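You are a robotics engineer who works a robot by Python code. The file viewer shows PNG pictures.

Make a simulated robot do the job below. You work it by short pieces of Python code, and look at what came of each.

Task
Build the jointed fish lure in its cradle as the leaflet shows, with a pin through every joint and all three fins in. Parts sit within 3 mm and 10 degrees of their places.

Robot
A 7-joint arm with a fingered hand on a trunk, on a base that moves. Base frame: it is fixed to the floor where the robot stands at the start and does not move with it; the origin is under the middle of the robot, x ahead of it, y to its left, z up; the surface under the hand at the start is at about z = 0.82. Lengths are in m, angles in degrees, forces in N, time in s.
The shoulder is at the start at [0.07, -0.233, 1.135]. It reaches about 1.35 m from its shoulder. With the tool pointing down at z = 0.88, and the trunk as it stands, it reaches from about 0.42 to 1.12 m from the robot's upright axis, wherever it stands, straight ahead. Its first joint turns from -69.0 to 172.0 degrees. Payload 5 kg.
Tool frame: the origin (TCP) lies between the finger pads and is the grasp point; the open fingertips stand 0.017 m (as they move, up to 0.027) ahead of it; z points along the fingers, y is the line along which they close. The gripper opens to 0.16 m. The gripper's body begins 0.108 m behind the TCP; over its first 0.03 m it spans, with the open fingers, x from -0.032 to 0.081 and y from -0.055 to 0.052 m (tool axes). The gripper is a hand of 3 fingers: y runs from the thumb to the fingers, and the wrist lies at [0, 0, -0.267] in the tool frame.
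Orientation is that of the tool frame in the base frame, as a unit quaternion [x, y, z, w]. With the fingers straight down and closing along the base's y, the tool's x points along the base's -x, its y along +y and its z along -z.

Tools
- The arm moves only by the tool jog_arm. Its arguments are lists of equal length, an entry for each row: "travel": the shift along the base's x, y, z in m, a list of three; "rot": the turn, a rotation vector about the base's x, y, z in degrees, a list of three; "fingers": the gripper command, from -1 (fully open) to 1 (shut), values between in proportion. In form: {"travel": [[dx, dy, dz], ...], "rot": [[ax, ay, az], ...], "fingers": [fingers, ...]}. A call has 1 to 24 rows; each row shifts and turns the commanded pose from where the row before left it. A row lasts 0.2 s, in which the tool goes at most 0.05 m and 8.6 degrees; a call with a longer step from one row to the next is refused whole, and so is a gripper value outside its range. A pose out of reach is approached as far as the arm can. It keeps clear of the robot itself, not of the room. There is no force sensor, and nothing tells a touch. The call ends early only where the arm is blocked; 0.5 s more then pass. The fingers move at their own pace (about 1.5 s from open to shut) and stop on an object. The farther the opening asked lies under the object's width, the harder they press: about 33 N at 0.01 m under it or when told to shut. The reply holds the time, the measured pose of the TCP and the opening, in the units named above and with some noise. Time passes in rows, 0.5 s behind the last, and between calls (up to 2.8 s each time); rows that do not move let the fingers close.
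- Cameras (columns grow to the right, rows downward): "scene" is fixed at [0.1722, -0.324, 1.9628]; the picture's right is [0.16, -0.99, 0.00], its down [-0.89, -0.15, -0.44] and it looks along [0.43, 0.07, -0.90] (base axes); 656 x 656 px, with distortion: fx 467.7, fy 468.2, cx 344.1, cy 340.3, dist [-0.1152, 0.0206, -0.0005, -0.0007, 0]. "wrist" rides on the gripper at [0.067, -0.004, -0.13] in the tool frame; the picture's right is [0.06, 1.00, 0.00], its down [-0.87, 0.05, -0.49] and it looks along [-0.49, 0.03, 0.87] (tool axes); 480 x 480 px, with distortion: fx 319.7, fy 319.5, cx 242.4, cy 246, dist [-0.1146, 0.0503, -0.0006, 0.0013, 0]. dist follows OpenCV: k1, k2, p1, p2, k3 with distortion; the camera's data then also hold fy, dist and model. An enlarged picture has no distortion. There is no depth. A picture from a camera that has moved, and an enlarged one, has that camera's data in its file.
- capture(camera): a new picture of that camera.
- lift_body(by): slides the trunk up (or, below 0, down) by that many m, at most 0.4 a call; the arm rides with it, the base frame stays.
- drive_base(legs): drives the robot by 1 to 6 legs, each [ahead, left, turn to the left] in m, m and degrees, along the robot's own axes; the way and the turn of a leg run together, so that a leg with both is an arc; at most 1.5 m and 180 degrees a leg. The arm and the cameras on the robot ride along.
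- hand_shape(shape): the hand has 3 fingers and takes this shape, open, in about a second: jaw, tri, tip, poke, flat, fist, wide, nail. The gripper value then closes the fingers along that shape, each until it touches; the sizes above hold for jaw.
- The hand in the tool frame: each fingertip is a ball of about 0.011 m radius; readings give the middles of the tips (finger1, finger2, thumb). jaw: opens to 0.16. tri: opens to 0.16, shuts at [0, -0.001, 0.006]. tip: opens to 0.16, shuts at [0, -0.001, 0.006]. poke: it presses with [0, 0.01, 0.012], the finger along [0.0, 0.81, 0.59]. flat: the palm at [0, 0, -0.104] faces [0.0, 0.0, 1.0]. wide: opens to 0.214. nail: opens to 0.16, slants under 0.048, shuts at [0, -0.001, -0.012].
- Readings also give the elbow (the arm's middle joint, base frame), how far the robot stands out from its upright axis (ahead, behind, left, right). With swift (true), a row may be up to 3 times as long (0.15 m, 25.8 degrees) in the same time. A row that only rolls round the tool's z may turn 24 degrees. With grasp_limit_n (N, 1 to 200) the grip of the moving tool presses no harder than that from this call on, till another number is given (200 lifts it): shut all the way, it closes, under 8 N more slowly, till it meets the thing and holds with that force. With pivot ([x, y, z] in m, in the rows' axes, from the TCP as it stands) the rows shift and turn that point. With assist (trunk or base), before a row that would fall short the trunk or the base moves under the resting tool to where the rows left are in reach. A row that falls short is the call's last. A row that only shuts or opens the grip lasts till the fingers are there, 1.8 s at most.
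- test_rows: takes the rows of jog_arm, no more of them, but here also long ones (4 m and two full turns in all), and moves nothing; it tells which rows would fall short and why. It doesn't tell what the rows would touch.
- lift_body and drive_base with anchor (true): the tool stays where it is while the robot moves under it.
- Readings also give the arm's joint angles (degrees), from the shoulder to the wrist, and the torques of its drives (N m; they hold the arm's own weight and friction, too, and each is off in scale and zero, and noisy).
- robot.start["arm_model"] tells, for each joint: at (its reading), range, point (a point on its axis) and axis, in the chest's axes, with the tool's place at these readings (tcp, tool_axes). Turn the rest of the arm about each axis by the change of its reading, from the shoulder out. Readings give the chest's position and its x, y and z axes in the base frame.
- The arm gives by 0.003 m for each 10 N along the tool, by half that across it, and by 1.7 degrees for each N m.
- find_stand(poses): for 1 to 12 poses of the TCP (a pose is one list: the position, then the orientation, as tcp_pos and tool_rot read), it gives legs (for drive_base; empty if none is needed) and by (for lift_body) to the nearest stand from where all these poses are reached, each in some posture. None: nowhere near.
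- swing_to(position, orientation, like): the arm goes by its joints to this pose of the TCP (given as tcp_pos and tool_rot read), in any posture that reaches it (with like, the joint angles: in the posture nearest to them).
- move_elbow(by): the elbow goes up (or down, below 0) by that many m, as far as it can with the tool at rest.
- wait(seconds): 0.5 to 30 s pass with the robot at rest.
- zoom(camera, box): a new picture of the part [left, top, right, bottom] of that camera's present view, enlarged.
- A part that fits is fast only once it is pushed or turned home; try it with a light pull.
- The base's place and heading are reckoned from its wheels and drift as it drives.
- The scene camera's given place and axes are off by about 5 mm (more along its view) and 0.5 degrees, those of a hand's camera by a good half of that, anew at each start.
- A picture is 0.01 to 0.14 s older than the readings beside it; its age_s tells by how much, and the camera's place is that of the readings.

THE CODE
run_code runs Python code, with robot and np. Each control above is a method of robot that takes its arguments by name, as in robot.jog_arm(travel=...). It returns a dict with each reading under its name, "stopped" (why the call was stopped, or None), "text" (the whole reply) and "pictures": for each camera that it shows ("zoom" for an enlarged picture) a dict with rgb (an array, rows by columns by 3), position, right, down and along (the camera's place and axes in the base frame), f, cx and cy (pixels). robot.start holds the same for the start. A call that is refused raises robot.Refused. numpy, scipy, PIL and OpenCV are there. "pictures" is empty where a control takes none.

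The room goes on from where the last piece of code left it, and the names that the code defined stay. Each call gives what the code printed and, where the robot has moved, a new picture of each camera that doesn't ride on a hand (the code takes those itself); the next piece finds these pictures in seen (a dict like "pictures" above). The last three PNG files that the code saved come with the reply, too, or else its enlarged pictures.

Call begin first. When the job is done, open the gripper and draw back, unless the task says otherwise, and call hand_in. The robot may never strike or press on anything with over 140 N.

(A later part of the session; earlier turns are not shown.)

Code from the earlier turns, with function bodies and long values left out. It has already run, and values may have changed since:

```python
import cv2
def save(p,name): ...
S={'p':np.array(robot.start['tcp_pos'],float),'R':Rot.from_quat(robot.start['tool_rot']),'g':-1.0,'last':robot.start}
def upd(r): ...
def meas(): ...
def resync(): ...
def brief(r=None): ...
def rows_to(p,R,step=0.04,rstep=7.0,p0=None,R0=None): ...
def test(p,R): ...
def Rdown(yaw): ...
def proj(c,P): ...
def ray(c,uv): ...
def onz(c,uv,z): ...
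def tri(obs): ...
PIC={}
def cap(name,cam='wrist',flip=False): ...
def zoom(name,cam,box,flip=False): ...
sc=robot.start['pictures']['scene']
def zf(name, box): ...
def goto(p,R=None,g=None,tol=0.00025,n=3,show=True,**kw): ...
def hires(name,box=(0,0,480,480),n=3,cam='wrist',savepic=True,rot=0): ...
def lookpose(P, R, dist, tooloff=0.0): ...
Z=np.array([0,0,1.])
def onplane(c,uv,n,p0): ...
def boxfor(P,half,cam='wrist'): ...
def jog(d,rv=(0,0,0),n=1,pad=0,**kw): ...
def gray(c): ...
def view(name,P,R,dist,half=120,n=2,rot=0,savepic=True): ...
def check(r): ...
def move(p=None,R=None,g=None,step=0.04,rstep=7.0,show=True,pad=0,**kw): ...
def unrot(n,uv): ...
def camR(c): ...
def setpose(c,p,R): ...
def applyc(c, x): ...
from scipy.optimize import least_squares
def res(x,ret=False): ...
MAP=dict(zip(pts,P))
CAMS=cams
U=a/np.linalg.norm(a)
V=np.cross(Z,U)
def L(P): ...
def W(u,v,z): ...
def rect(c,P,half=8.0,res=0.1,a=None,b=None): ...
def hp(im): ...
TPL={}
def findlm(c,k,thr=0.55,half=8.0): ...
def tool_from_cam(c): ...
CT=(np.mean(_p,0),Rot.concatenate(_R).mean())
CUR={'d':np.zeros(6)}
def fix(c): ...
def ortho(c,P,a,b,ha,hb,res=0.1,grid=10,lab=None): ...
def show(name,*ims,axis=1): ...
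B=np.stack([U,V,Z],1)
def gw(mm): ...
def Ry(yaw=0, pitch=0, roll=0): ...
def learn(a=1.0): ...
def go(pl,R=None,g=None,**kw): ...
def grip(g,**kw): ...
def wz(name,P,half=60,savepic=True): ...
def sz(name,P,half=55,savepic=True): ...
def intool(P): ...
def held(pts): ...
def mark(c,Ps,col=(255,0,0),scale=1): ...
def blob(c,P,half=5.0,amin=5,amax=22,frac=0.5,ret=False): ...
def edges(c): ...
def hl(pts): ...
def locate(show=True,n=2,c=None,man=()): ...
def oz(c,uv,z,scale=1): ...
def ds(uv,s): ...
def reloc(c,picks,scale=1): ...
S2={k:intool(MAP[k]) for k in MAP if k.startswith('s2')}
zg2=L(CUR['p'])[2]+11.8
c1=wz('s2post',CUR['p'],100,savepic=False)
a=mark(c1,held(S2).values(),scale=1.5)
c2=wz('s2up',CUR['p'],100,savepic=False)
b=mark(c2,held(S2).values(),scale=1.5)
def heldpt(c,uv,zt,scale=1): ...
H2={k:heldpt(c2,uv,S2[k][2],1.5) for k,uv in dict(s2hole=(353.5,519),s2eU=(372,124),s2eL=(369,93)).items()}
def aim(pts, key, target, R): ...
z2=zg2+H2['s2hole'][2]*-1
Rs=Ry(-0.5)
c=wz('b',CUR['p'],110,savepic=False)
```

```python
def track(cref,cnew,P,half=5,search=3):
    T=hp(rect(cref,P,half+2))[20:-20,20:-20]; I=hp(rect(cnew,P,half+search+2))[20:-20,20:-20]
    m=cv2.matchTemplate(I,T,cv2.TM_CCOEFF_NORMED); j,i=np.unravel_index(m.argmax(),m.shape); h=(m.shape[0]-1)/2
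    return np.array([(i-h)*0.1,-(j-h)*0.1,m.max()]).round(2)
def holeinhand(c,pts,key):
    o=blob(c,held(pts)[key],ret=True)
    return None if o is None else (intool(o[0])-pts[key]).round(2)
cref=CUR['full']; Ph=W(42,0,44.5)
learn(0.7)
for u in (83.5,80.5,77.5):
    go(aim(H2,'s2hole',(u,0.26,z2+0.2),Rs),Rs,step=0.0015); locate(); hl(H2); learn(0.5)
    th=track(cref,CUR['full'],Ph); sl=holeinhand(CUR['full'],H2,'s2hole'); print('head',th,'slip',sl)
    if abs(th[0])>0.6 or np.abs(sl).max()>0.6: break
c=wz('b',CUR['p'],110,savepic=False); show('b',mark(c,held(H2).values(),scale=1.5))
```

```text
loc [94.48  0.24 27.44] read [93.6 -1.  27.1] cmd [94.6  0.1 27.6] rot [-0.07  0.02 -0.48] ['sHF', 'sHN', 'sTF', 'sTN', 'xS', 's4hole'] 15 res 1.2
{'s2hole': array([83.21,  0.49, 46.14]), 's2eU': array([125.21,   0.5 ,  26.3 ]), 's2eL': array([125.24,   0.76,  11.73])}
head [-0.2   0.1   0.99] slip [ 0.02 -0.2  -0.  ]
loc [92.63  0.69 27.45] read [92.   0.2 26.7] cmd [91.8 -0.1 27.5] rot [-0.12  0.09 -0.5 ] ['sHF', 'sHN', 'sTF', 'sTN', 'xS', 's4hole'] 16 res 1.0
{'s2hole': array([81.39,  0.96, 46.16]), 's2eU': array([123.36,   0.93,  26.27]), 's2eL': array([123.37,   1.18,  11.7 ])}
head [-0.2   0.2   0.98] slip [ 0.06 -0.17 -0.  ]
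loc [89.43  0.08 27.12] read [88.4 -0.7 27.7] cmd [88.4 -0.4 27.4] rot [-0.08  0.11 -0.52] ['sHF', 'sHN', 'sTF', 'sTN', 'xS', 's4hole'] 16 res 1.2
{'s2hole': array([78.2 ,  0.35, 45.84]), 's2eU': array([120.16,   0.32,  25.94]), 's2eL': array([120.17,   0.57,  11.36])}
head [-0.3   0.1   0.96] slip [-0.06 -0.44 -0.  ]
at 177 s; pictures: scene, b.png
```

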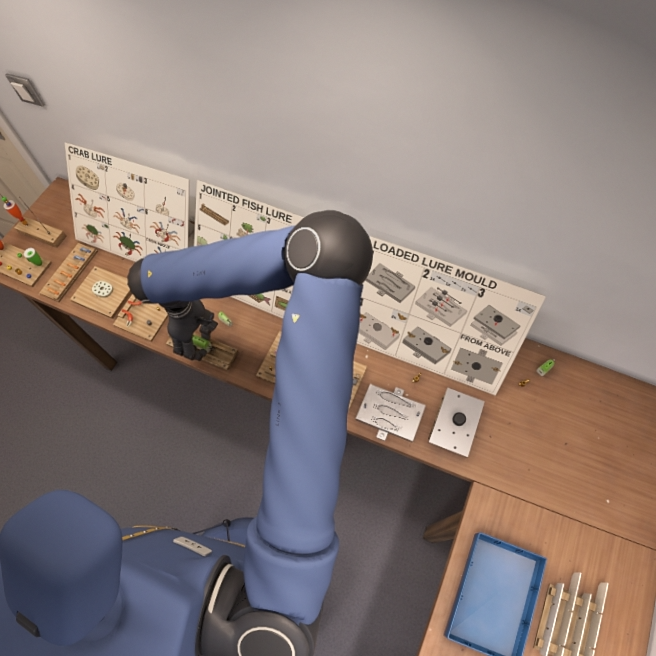

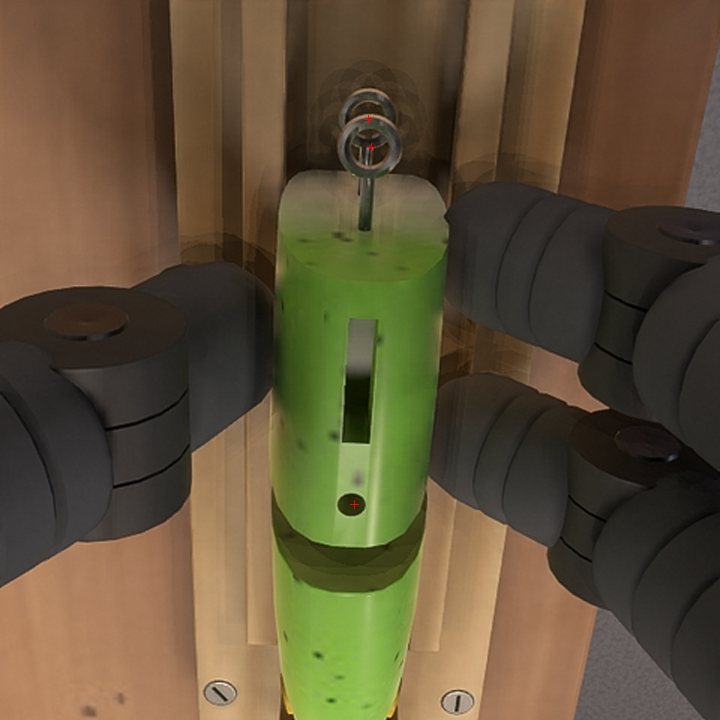

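```python
def upd_hole(pts,key):
    o=blob(CUR['full'],held(pts)[key],ret=True); pts[key]=intool(o[0]); return L(o[0])
print(upd_hole(H2,'s2hole')); learn(0.8)
for u in (75.5,74.2):
    go(aim(H2,'s2hole',(u,0.26,z2+0.3),Rs),Rs,step=0.0015); locate(); hl(H2); learn(0.6)
    th=track(cref,CUR['full'],Ph); print('head',th,'hole',upd_hole(H2,'s2hole'))
c=wz('b',CUR['p'],110,savepic=False); show('b',mark(c,held(H2).values(),scale=1.5))
```

```text
[78.1425  0.795  45.8384]
loc [86.32 -0.79 27.3 ] read [85.3 -0.3 26.8] cmd [85.8 -0.9 27.6] rot [ 0.34 -0.16 -0.49] ['sHF', 'sHN', 'sTF', 'sTN', 'xS', 's4hole'] 17 res 1.1
{'s2hole': array([74.94, -0.22, 45.97]), 's2eU': array([117.05,  -0.53,  26.26]), 's2eL': array([117.13,  -0.17,  11.69])}
head [-0.4   0.1   0.94] hole [74.9935 -0.2687 45.9731]
loc [85.12 -0.47 27.16] read [85.  -0.5 26.7] cmd [84.8 -0.6 27.7] rot [ 0.17 -0.01 -0.5 ] ['sHF', 'sHN', 'sTF', 'sTN', 'xS', 's4hole'] 17 res 1.0
{'s2hole': array([73.84,  0.1 , 45.86]), 's2eU': array([115.85,  -0.22,  26.04]), 's2eL': array([115.89,   0.1 ,  11.46])}
head [-0.4   0.1   0.94] hole [73.8144  0.1319 45.858 ]
at 178 s; pictures: scene, b.png
```

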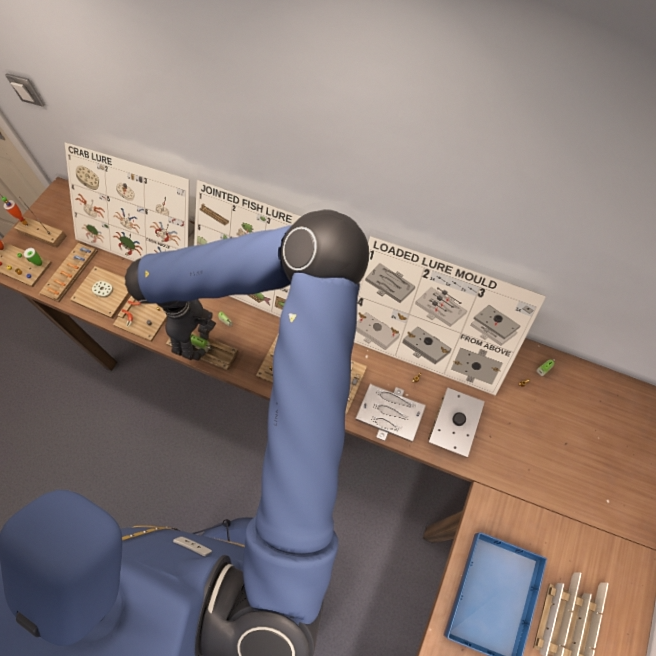

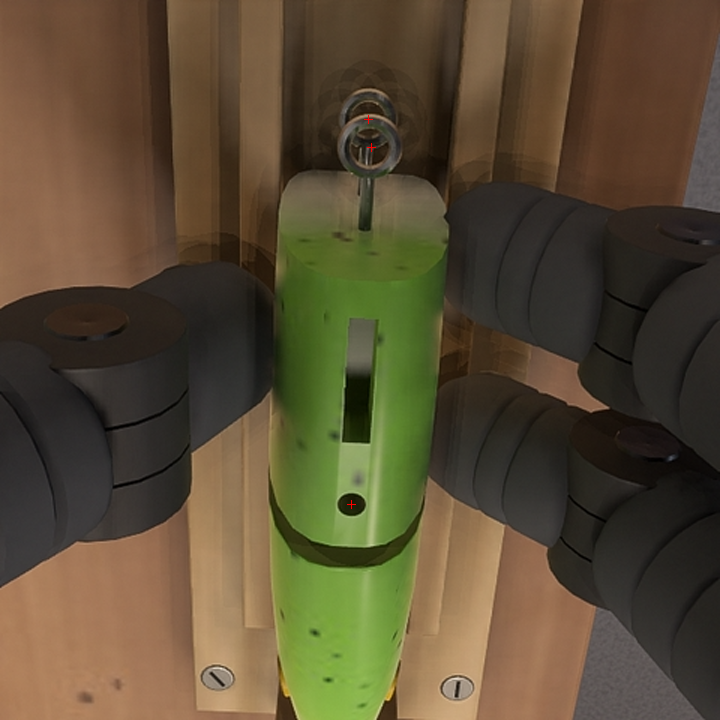

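```python
grip(gw(38)); locate(); print(L(blob(CUR['full'],W(74,0,45.7),ret=True)[0]))
go((85,0,80),step=0.01)
def camabove(u,v,h,pitch=15):
    R=Ry(0,pitch); return np.array([u,v,h])-(R.apply(CT[0])*1e3)@B,R
pl,Rp=camabove(74,0,205,-15); print(pl,Rp.apply([0,0,1])@B)
go(pl,Rp); locate(); learn(); go(pl,Rp); locate(); print('cam',L(CUR['full']['position']))
c=wz('b',W(74,0,40),40,savepic=False); print(L(blob(c,W(74,0,45.7),ret=True)[0]))
im=ortho(c,W(74,0,45.7),U,V,15,15,0.04,grid=0); show('b',np.clip((im/255.)**0.6*255,0,255).astype(np.uint8))
```

```text
w 0.0384 [[15.0, 30.1, 5.9], [-14.8, 29.2, 5.8], [-0.2, -30.9, 4.3]]
loc [85.19 -0.35 27.14] read [85.  -0.4 26.6] cmd [84.8 -0.6 27.7] rot [ 0.18  0.01 -0.5 ] ['sHF', 'sHN', 'sTF', 'sTN', 'xS', 's4hole'] 18 res 1.3
[73.8334  0.6105 45.7   ]
[44.0824 -3.7573 63.164 ] [ 0.2588  0.     -0.9659]
loc [43.84 -2.96 62.99] read [43.4 -1.8 63.3] cmd [43.6 -3.9 63.6] rot [  0.08 -15.11  -0.2 ] ['sHF', 'sHN', 'sTN', 'xS', 's4hole'] 18 res 1.4
loc [45.11 -3.67 62.69] read [45.4 -2.9 63. ] cmd [43.8 -4.7 63.8] rot [  0.16 -15.05   0.34] ['sHF', 'sHN', 'sTN', 'xS', 's4hole'] 19 res 1.1
cam [ 74.8781  -0.0162 204.5599]
[74.1049  0.4257 45.7   ]
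at 184 s; pictures: scene, b.png
```

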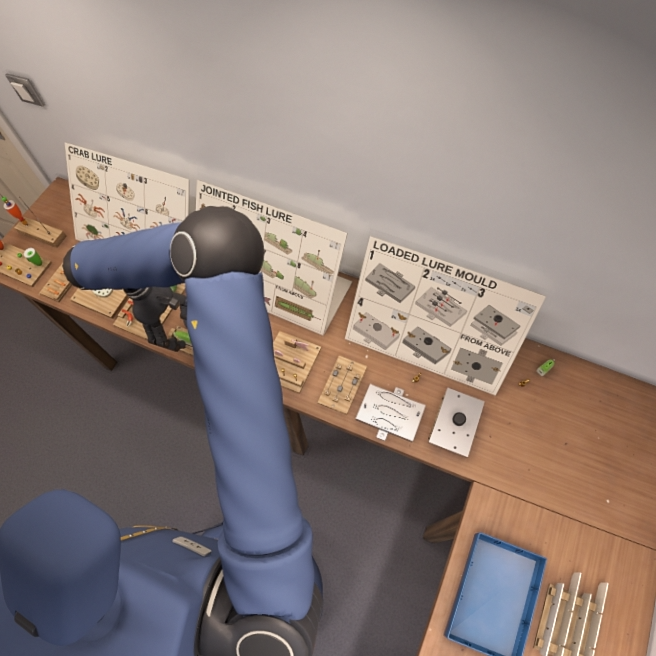

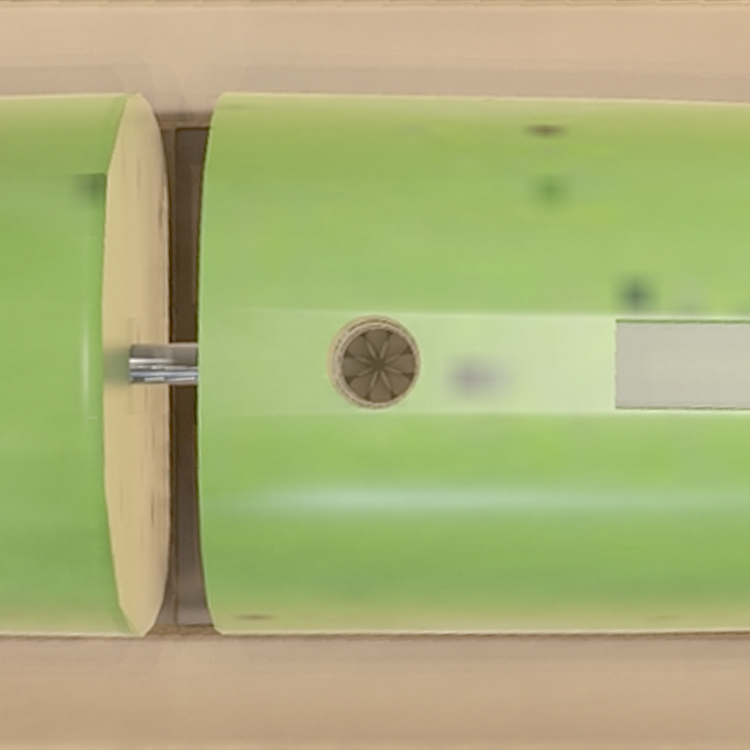

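```python
J1=np.array([74.1,0.43,45.7])
go((60,0,95),Ry(0)); go((319,9,95),Ry(0)); 
grip(gw(5)); locate(); learn()
c=wz('b',CUR['p']+CUR['R'].apply([0.005,0,0.006]),60,savepic=False)
def balls(c,tips,scale=2,gam=0.6):
    im=cv2.resize(np.clip((c['rgb']/255.)**gam*255,0,255).astype(np.uint8),None,fx=scale,fy=scale,interpolation=cv2.INTER_CUBIC)
    p,R=tool_from_cam(c)
    for f in tips:
        Pw=p+R.apply(np.array(f)/1e3); d=Pw-c['position']; D=np.linalg.norm(d); d/=D; a=np.cross(d,Z+0.1); a/=np.linalg.norm(a); b=np.cross(d,a)
        t=np.linspace(0,2*np.pi,90); uv=(proj(c,Pw+0.01103*(np.cos(t)[:,None]*a+np.sin(t)[:,None]*b))+0.5)*scale-0.5
        cv2.polylines(im,[np.round(uv).astype(np.int32)],True,(255,0,0),1)
    return im
show('b',balls(c,[(15,12.5,6),(-15,12.5,6),(0,-14.3,5.1)]))
show('a',ortho(CAMS['B4'],W(326,8.5,30),U,Z,45,25,0.08,grid=5))
```

```text
w 0.0036 [[15.0, 13.2, 6.9], [-14.0, 13.1, 4.7], [0.1, -13.5, 4.7]]
loc [320.89   9.88  94.39] read [321.5   9.1  95.4] cmd [318.8   8.   95.6] rot [-0.35  0.11  0.32] ['sTF', 'sTN', 'bF', 's4hole'] 24 res 1.1
at 190 s; pictures: scene, b.png, a.png
```

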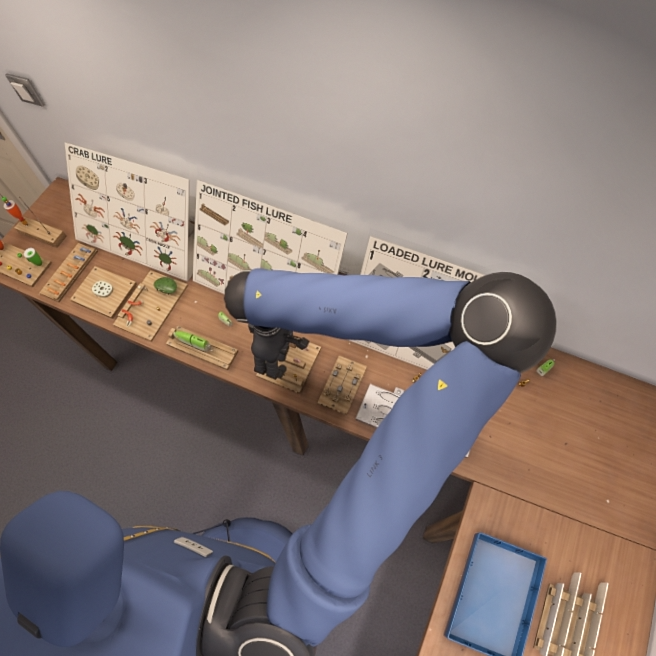

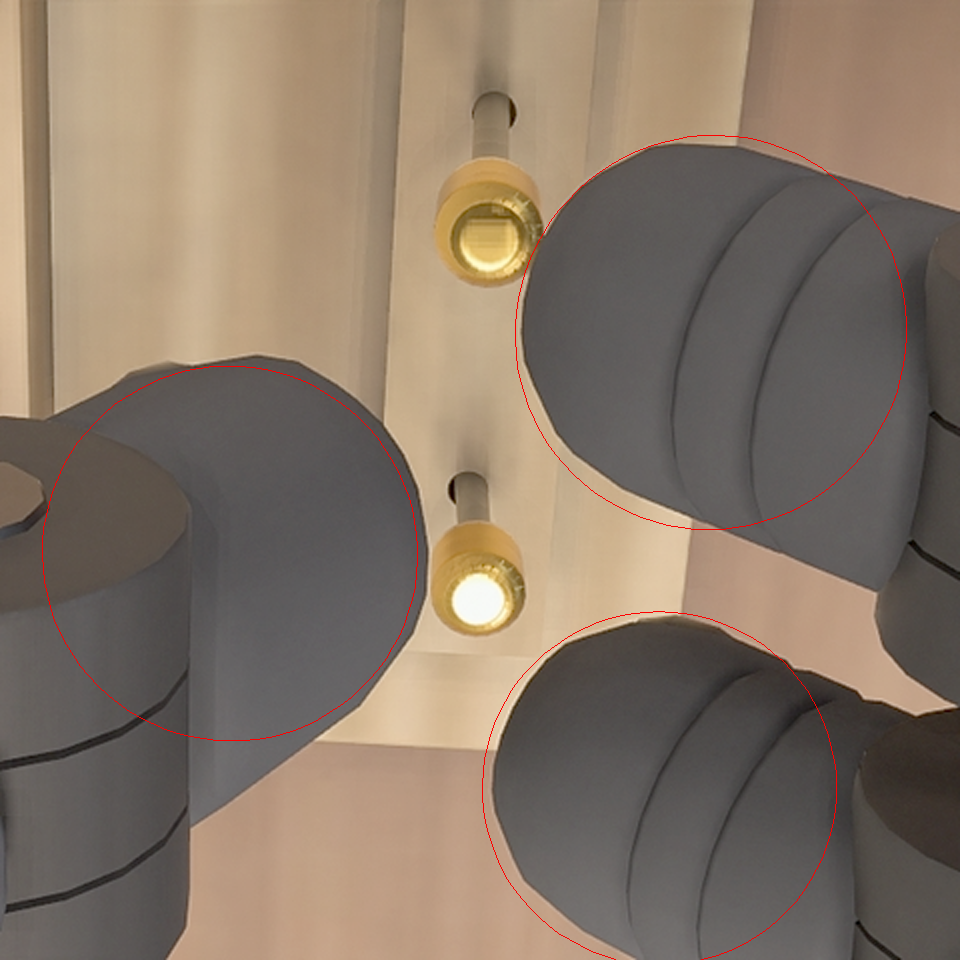

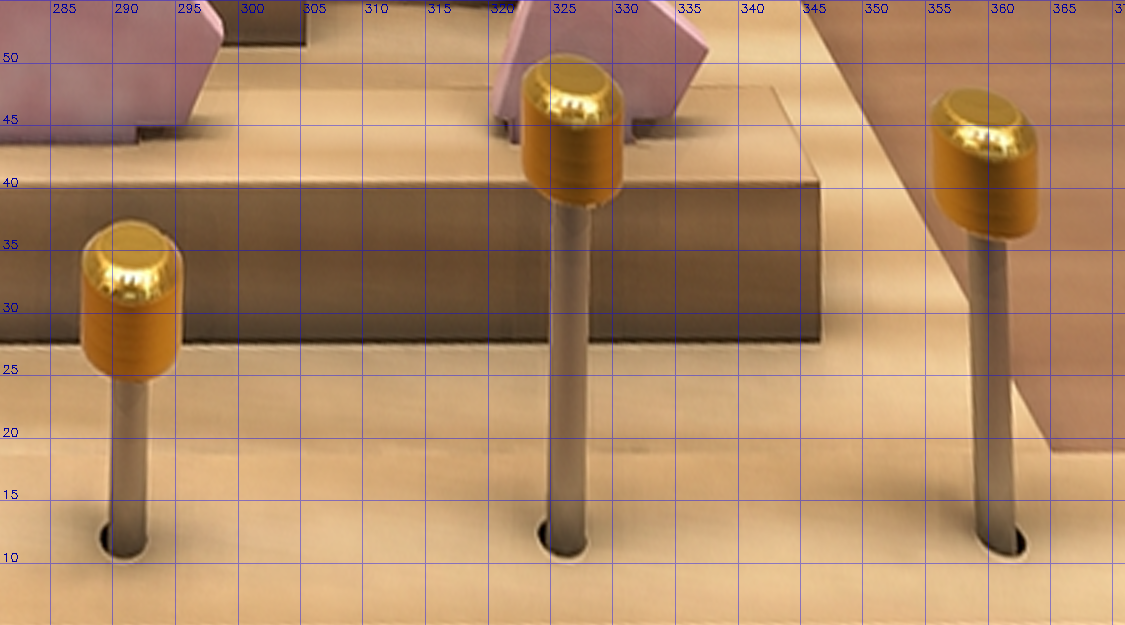

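```python
def tipsavg(n=4):
    return np.mean([upd(robot.wait(seconds=0.5))['fingertips'] for i in range(n)],0)*1e3
ims=[]
for g in (0.975,0.99,0.999):
    S['g']=gw(12); jog([0,0,0]); grip(g)
    c=wz('b',CUR['p']+CUR['R'].apply([0.005,0,0.006]),60,savepic=False); ims.append(balls(c,[(15,11,6),(-15,11,6),(0,-11,5.1)],1))
show('b',*ims)
```

```text
w 0.0003 [[15.2, 5.9, 6.3], [-15.0, 5.7, 6.8], [0.4, -6.4, 3.5]]
w 0.0001 [[15.2, 5.8, 5.0], [-14.1, 6.2, 6.4], [-0.5, -6.8, 4.1]]
w 0.0 [[15.4, 6.4, 6.2], [-15.8, 4.9, 6.3], [0.6, -7.0, 3.6]]
at 197 s; pictures: scene, b.png
```

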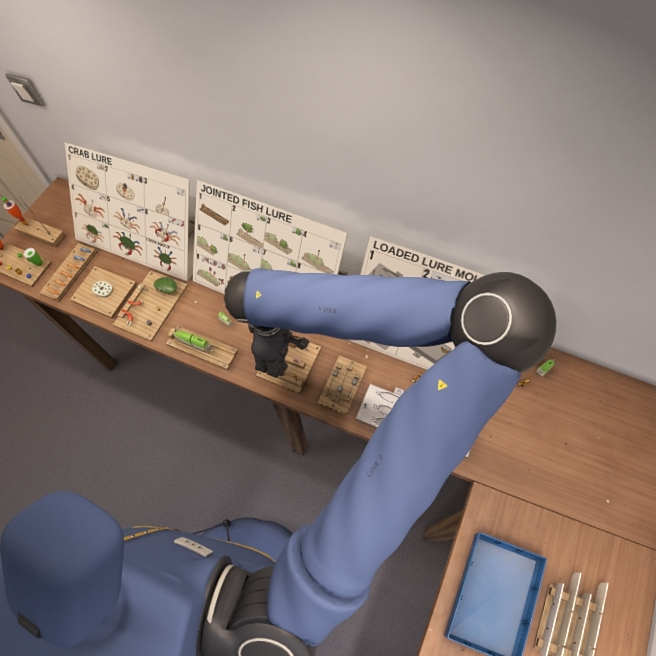

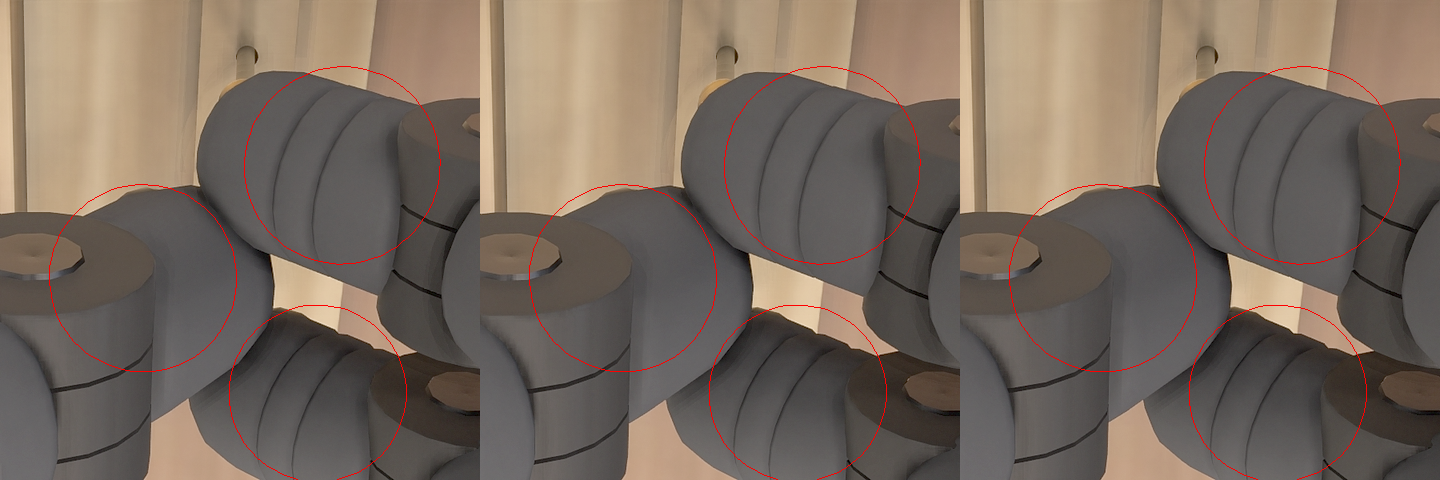

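```python
grip(gw(14))
go((319.3,8.6,65),Ry(0),step=0.01); locate(); learn()
c=wz('b',MAP['pL'],60,savepic=False); a=mark(c,[MAP[k] for k in ('pL','hL','pS','hS','pM','hM')],scale=1.5)
show('b',a,mark(CUR['full'],[MAP[k] for k in MAP]))
```

```text
w 0.0134 [[15.1, 16.8, 6.3], [-15.3, 17.0, 6.3], [0.0, -18.9, 5.4]]
loc [319.32   8.39  65.36] read [318.3   7.1  64.7] cmd [317.2   6.7  66.2] rot [ 0.06 -0.03 -0.23] ['sTF', 'bF', 's4hole'] 24 res 1.6
at 202 s; pictures: scene, b.png
```

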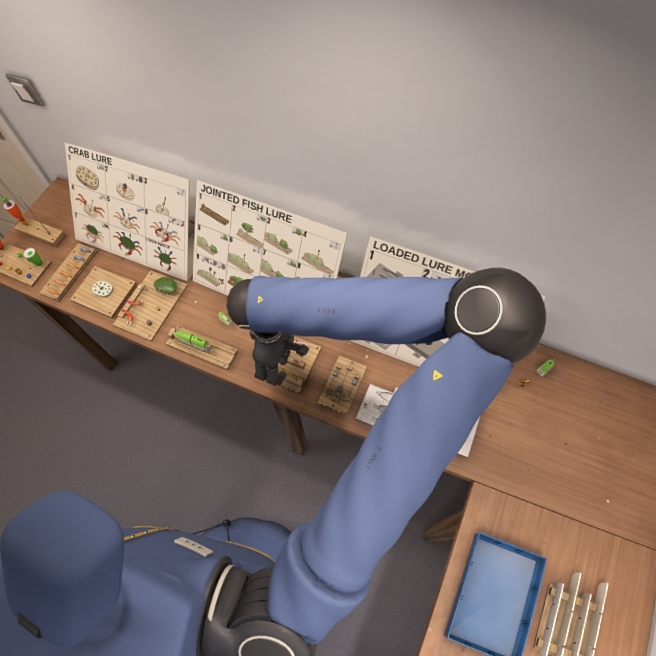

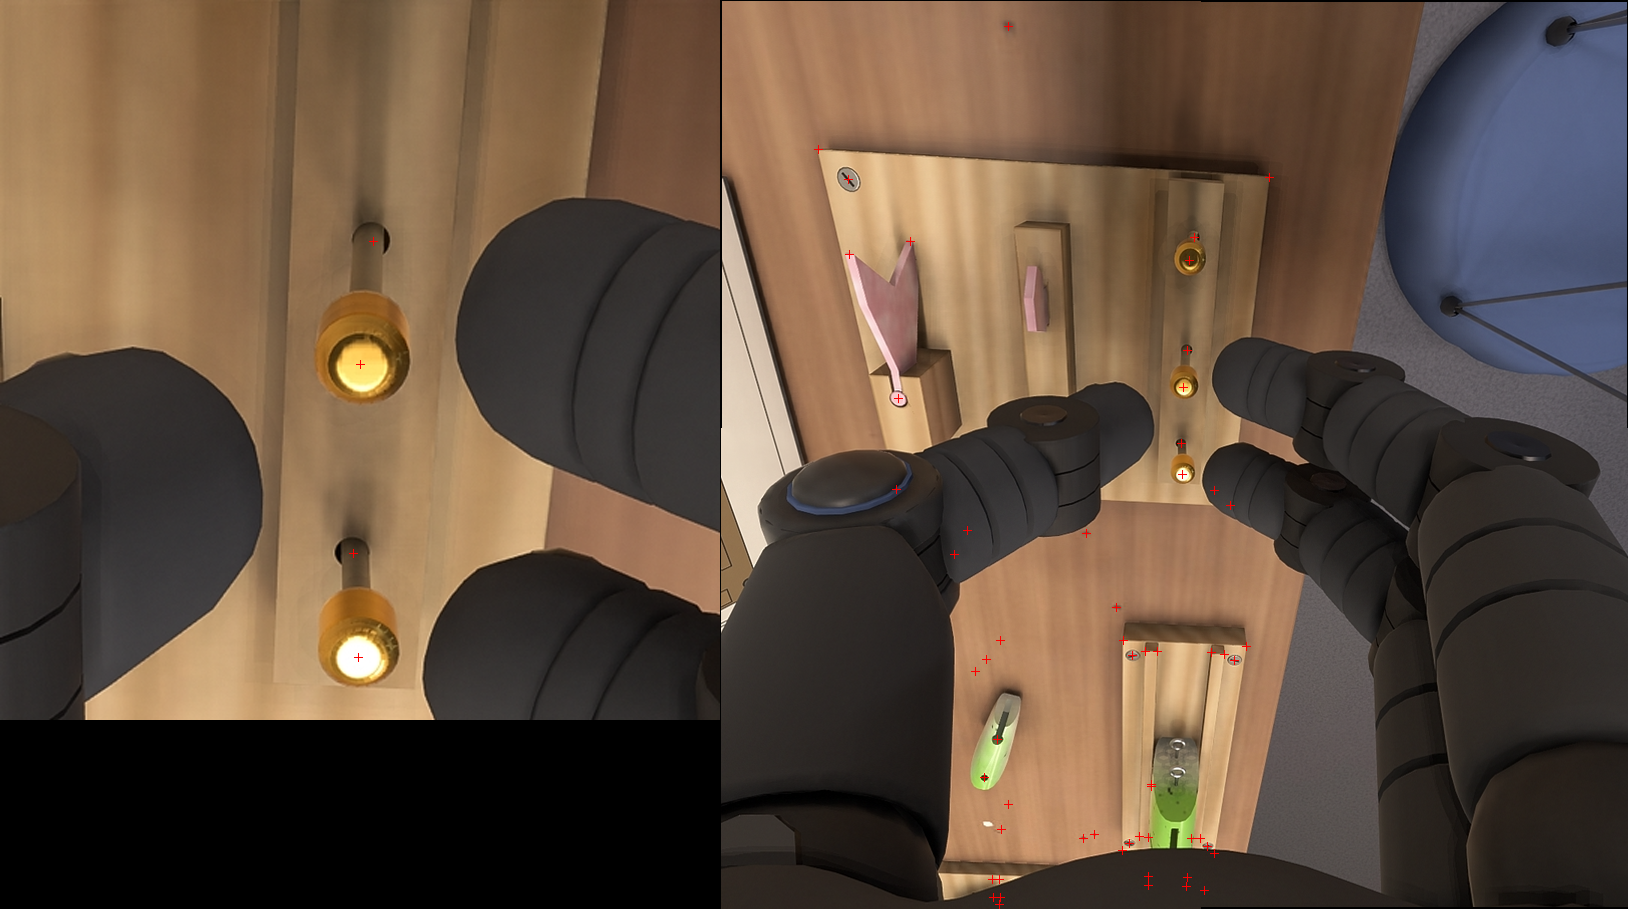

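```python
go((319.2,8.5,49.3),step=0.004); locate(); learn(0.7)
ph=MAP['pL']-Z*0.0044; print('head centre in tool',intool(ph))
c=wz('b',MAP['pL'],60,savepic=False); show('b',balls(c,[(15,17,6),(-15,17,6),(0,-18.7,5.1),],2))
```

```text
loc [318.86   8.27  49.91] read [319.1   8.7  50.2] cmd [317.    6.9  50.2] rot [ 0.15 -0.23 -0.24] ['sTF', 'bN', 'bF', 's4hole'] 21 res 2.0
head centre in tool [ 7.9786 -0.679   5.9719]
at 204 s; pictures: scene, b.png
```

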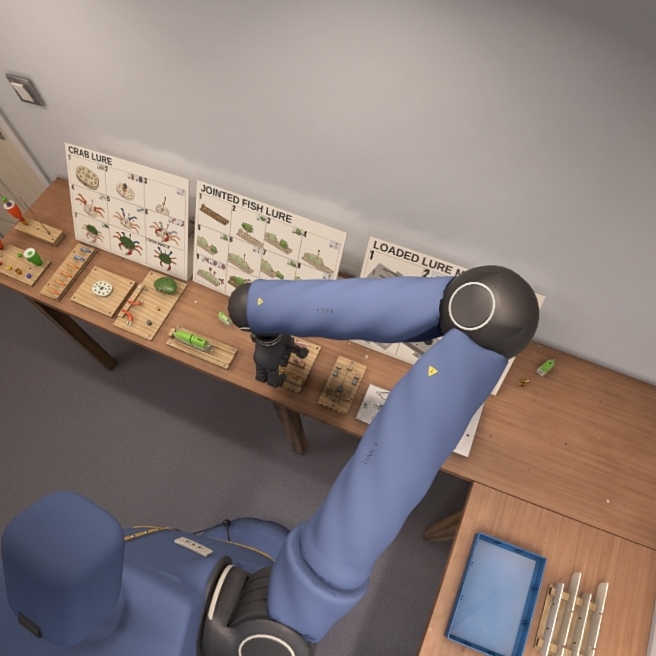

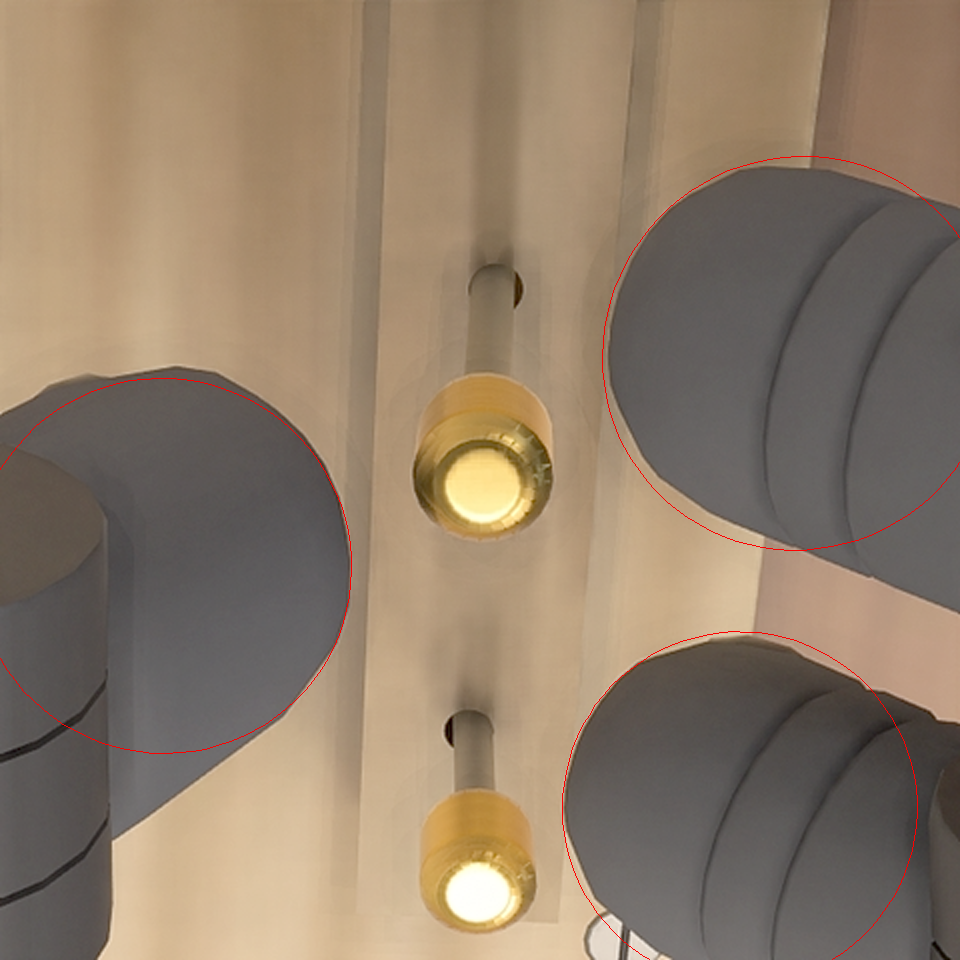

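```python
go((319.3,8.5,49.3),step=0.004)
grip(1.0,grasp_limit_n=4); locate()
c=wz('b',MAP['pL'],60,savepic=False); a=balls(c,[],1.5)
r=upd(robot.wait(seconds=3)); print(r['fingertips'])
c=wz('b',MAP['pL'],60,savepic=False); show('b',a,balls(c,[],1.5))
```

```text
w 0.0002 [[14.8, 10.7, 6.5], [-15.2, 5.7, 5.6], [1.2, -11.0, 4.5]]
loc [319.34   8.63  48.89] read [319.7   8.2  49.6] cmd [317.4   7.   49.7] rot [ 0.03 -0.09  0.32] ['sTF', 'bF', 's4hole'] 20 res 1.3
[[0.0148, 0.0107, 0.0065], [-0.0152, 0.0057, 0.0056], [0.0012, -0.011, 0.0045]]
at 209 s; pictures: scene, b.png
```

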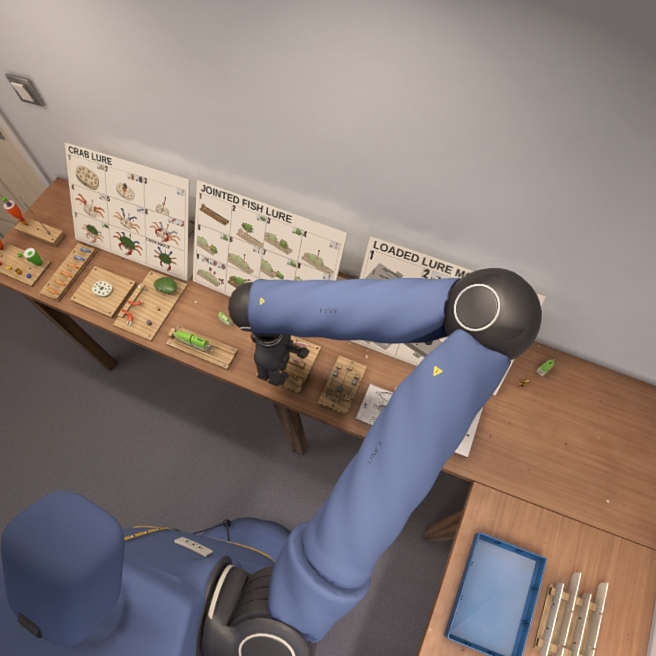

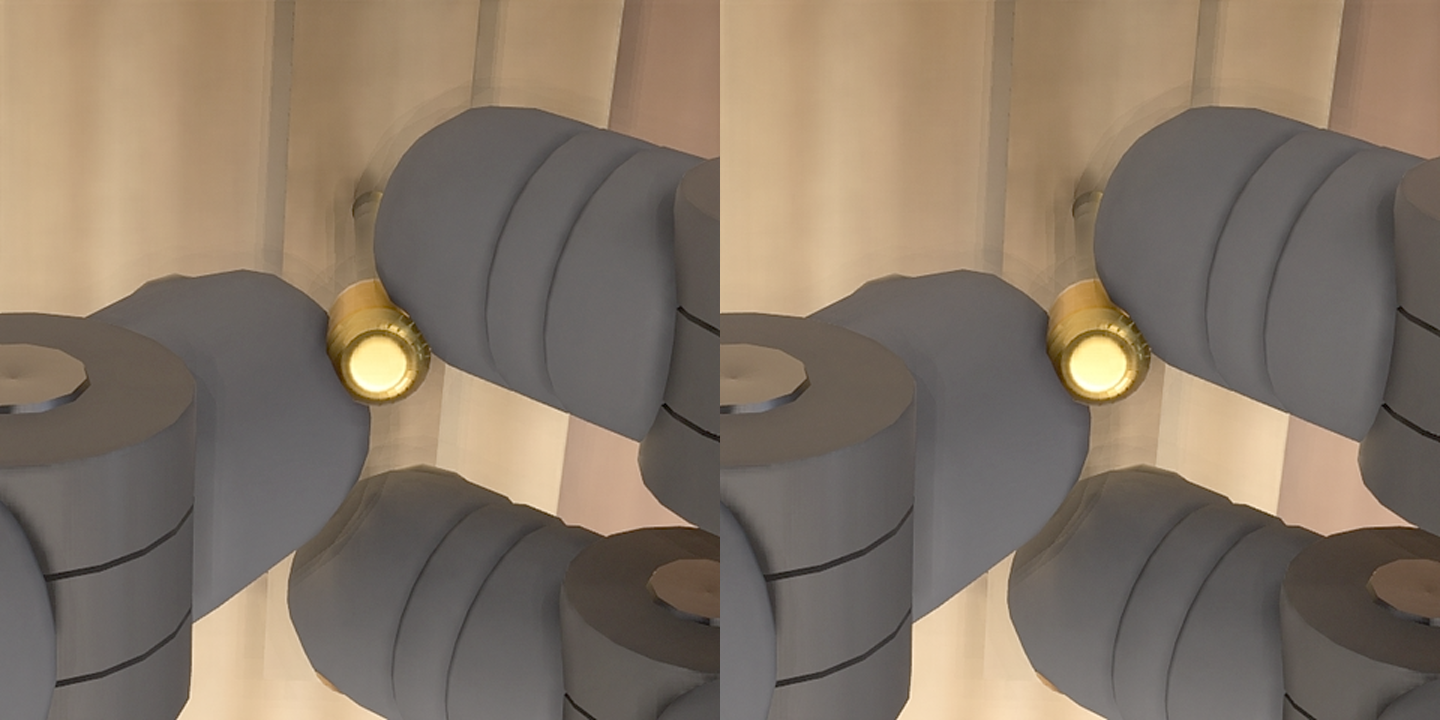

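```python
c=PIC['b']; print('top',oz(c,(378,364),48.37,1.5), 'tool',intool(W(*oz(c,(378,364),48.37,1.5))))
PT=intool(W(*oz(c,(378,364),48.37,1.5)))
jog([0,0,0.006],n=3,pad=1); jog([0,0,0.024],n=6,pad=1); locate()
c=wz('b',CUR['p']+CUR['R'].apply([0.008,0,0.02]),45,savepic=False); a=balls(c,[],1.5)
cs=sz('a',CUR['p']-Z*0.02,50,savepic=False); show('b',a,cs['rgb'])
```

```text
top [326.77   7.81  48.37] tool [7.4196 0.8628 0.5281]
loc [319.18   8.14  78.5 ] read [319.3   8.5  78.4] cmd [317.4   7.   79.7] rot [ 0.04 -0.11  0.3 ] ['sHN', 'sTF', 'sTN', 'bF', 's4hole'] 14 res 1.4
at 212 s; pictures: scene, b.png
```

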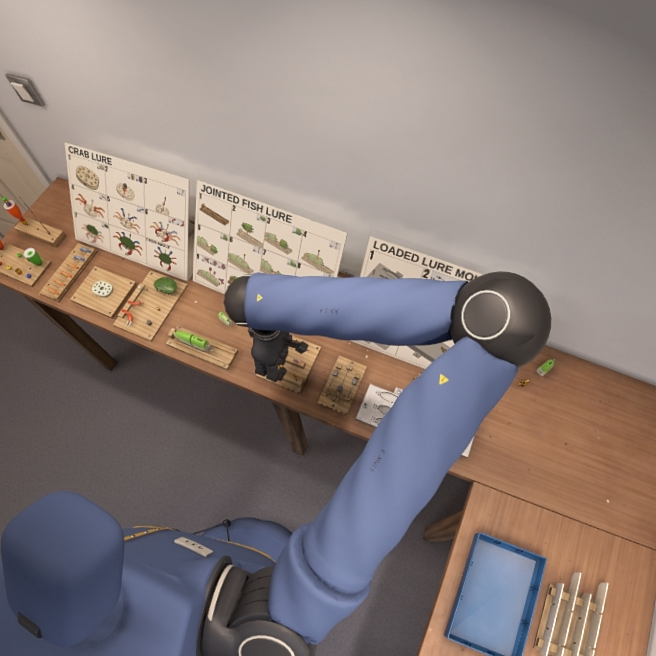

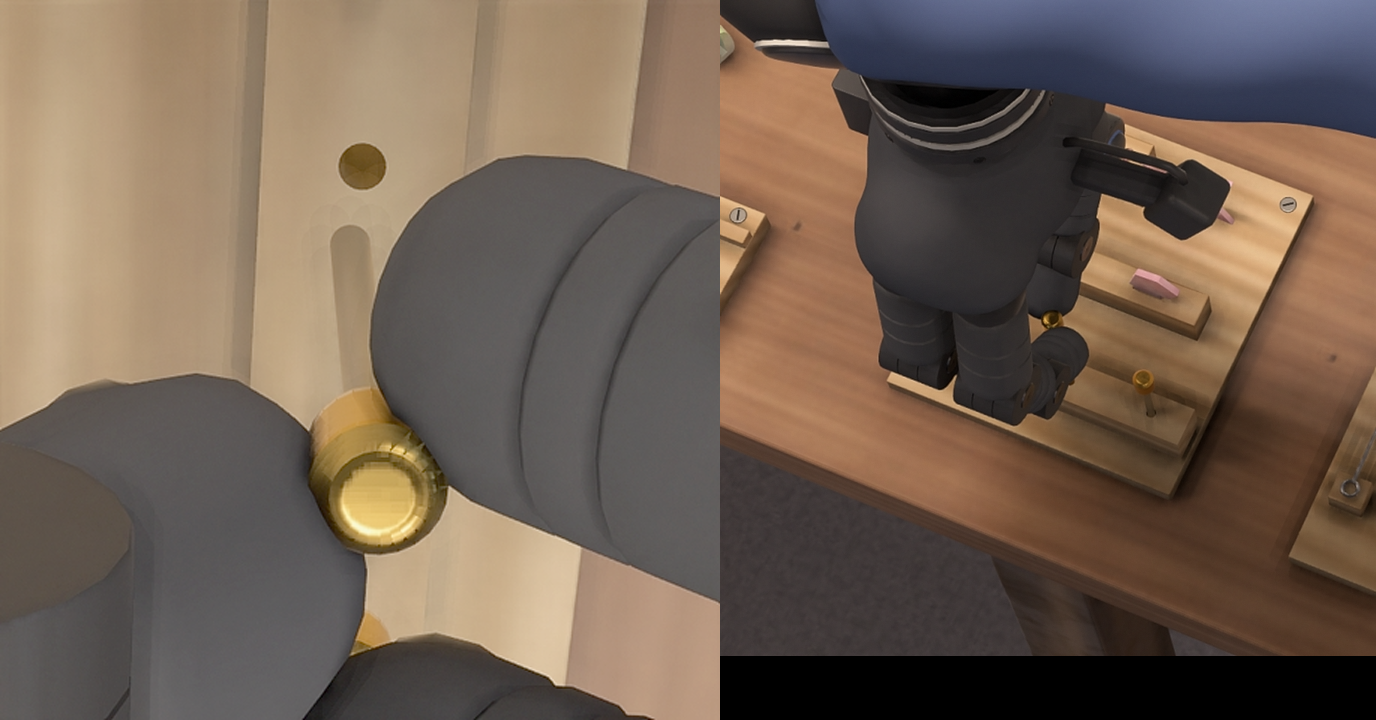

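```python
c=PIC['b']; print(c['f'],heldpt(c,(378,497),PT[2],1.5),[heldpt(c,(349,243),PT[2]+l,1.5) for l in (48,50,52)])
learn()
go((319,8,115),Ry(0),step=0.01); go((70,0,115),Ry(0),step=0.025); locate(); learn()
# scene calibration
sp=[robot.zoom(camera='scene',box=b)['pictures']['zoom'] for b in ([150,290,260,400],[240,310,350,420])]
def onmark(c): return mark(c,[MAP[k] for k in TPL])
c=wz('b',CUR['p']+CUR['R'].apply([0.008,0,0.02]),45,savepic=False)
show('a',onmark(sp[0]),onmark(sp[1])); show('b',balls(c,[],1.5))
```

```text
1685.4 [7.5923 0.9721 0.5281] [array([ 6.1396, -0.6974, 48.5281]), array([ 5.4706, -0.663 , 50.5281]), array([ 4.8016, -0.6286, 52.5281])]
loc [ 69.23  -0.83 115.95] read [ 68.6  -0.6 116. ] cmd [ 68.2  -1.1 116.2] rot [-0.12  0.18  0.  ] ['sTF', 'sTN', 'xS', 's4hole'] 20 res 0.9
at 216 s; pictures: scene, a.png, b.png
```

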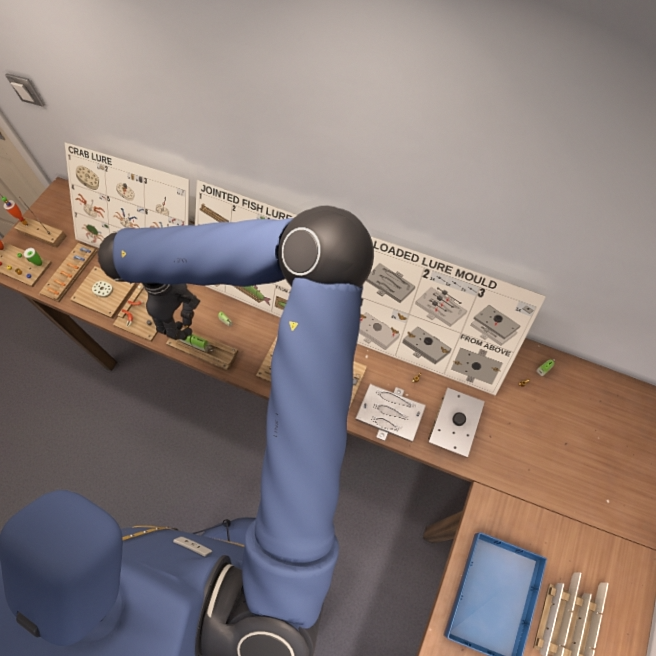

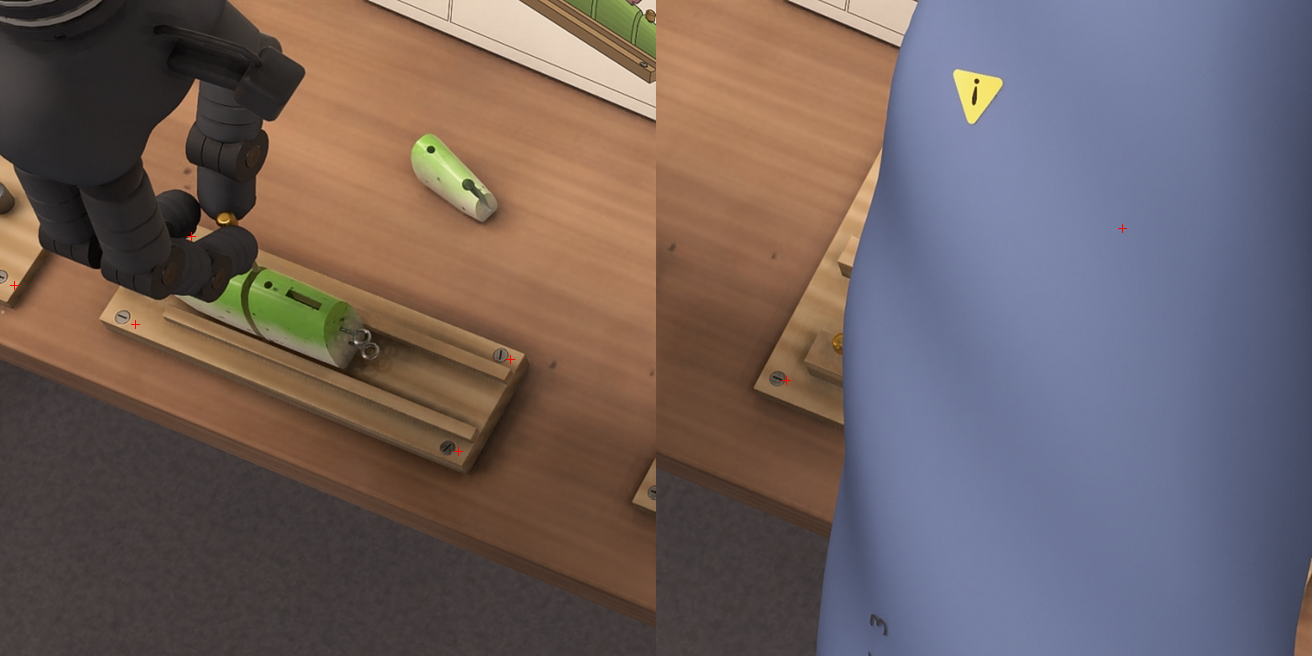

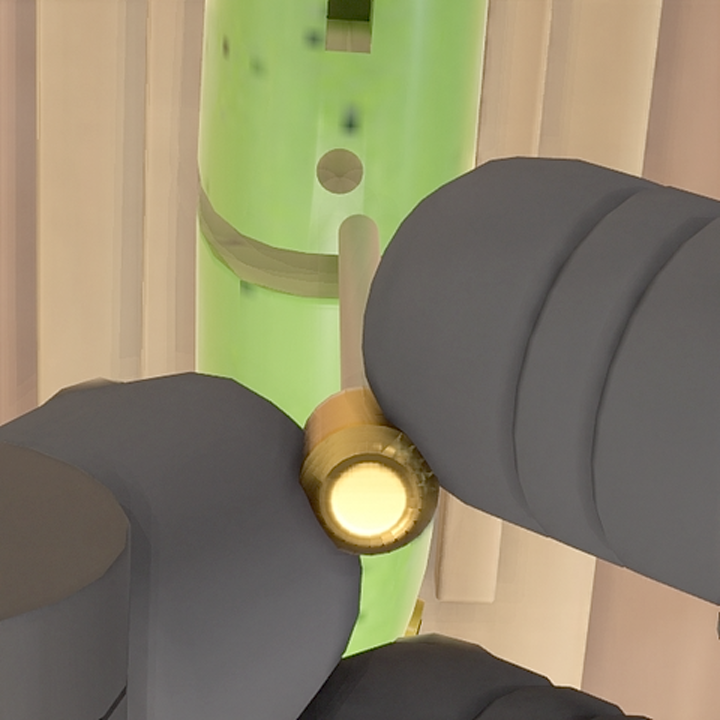

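```python
c=PIC['b']; print(heldpt(c,(369,497),PT[2],1.5),[heldpt(c,(358,233),PT[2]+l,1.5) for l in (48,50,52)])
so=[(0,MAP['sHN'],(122.5,317)),(0,MAP['sTF'],(500.5,355)),(0,MAP['sTN'],(447,448)),(0,MAP['s4hole'],(431,149.5)),(0,W(*J1),(268.5,285)),(1,MAP['bN'],(121.5,378.5)),(0,MAP['xS'],(1.5,276.5))]
def f(d):
    return np.concatenate([d[:3]/0.006,d[3:]/0.009]+[(proj(applyc(sp[i],d),P)[0]-uv)/0.5 for i,P,uv in so])
s=least_squares(f,np.zeros(6),x_scale=0.001); SE=s.x; print(SE[:3]*1e3,np.degrees(SE[3:]),(s.fun[6:]*0.5).round(1))
def sz(name,P,half=55,savepic=True):
    uv=proj(applyc(sc,SE),P)[0]
    c=robot.zoom(camera='scene',box=[int(round(x)) for x in (uv[0]-half,uv[1]-half,uv[0]+half,uv[1]+half)])['pictures']['zoom']; c=applyc(c,SE); PIC[name]=c
    if savepic: save(c,name+'.png')
    return c
tips=[CUR['p']+CUR['R'].apply(heldpt(c,(358,233),PT[2]+l,1.5)/1e3) for l in (44,48,52)]
cs=sz('s',tips[1],16,savepic=False); show('a',cs['rgb'],mark(cs,tips+[W(*J1)]))
```

```text
[7.5619 0.469  0.5281] [array([ 6.9291, -0.0894, 48.5281]), array([ 6.269 , -0.0481, 50.5281]), array([ 5.6089, -0.0069, 52.5281])]
[ 1.3893 -0.1221 12.5352] [-0.004  -0.0174 -0.4053] [ 0.4 -0.3  0.3  0.2  0.2 -0.2  0.1  0.2  0.   0.4 -0.5 -0.3 -0.6  0.1]
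at 216 s; pictures: a.png
```

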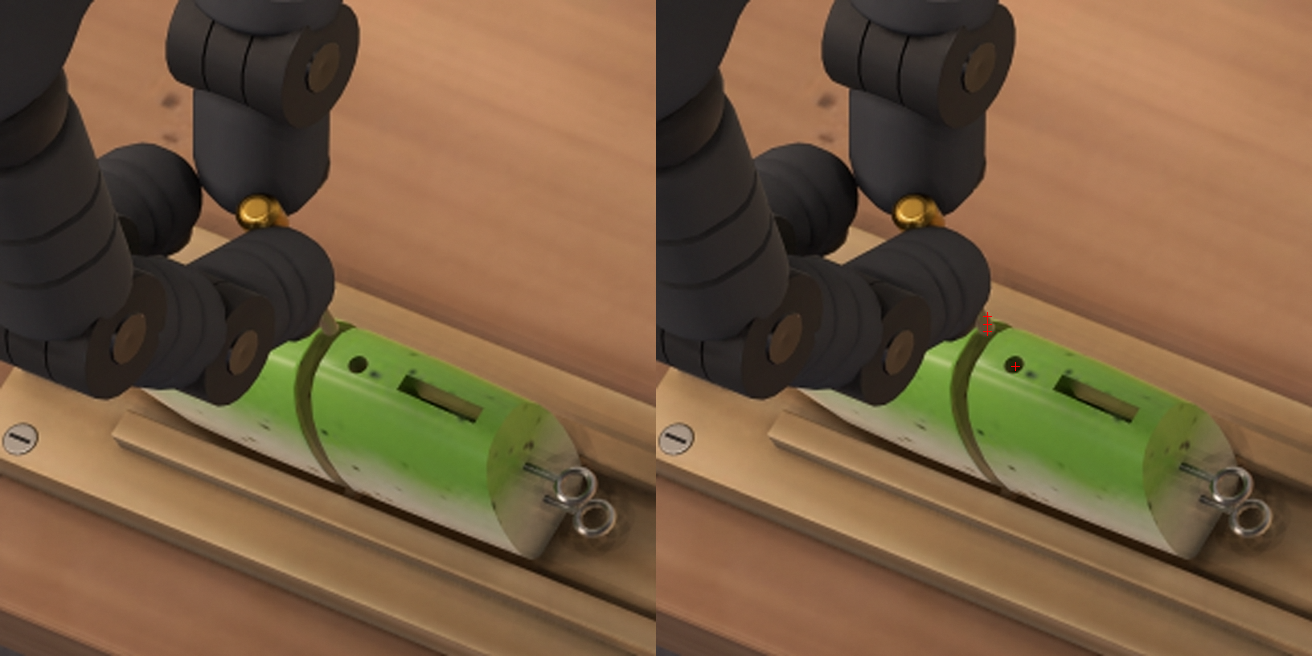

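```python
PN={'top':heldpt(c,(369,497),PT[2],1.5),'tip':heldpt(c,(358,233),PT[2]+49.5,1.5)}
BOX=[206,146,286,226]
def pinview(scale=2,gam=0.75,marks=()):
    c=fix(robot.zoom(camera='wrist',box=BOX)['pictures']['zoom']); PIC['pv']=c
    cc=dict(c); cc['rgb']=np.clip((c['rgb']/255.)**gam*255,0,255).astype(np.uint8)
    return mark(cc,list(held(PN).values())+list(marks),scale=scale)
Rq=Ry(0,0)
go(aim(PN,'tip',J1+[0,0,8],Rq),Rq,step=0.005); locate(); learn(); hl(PN)
go(aim(PN,'tip',J1+[0,0,3],Rq),Rq,step=0.003); locate(); learn(0.7); hl(PN)
show('b',pinview(marks=[W(*J1)]))
```

```text
loc [ 66.73   0.26 103.21] read [ 66.4  -1.4 102.1] cmd [ 66.6   0.1 104. ] rot [-0.16  0.14  0.01] ['sTF', 'sTN', 'xS', 's4hole'] 18 res 0.9
{'top': array([ 74.29,  -0.2 , 102.66]), 'tip': array([73.04,  0.18, 53.16])}
loc [68.19  0.54 99.62] read [66.6 -0.3 99.4] cmd [67.6  0.2 99.5] rot [0.46 0.03 0.03] ['sTF', 'sTN', 'xS', 's4hole'] 16 res 1.1
{'top': array([75.75,  0.08, 99.09]), 'tip': array([74.6,  1. , 49.6])}
at 218 s; pictures: scene, b.png
```

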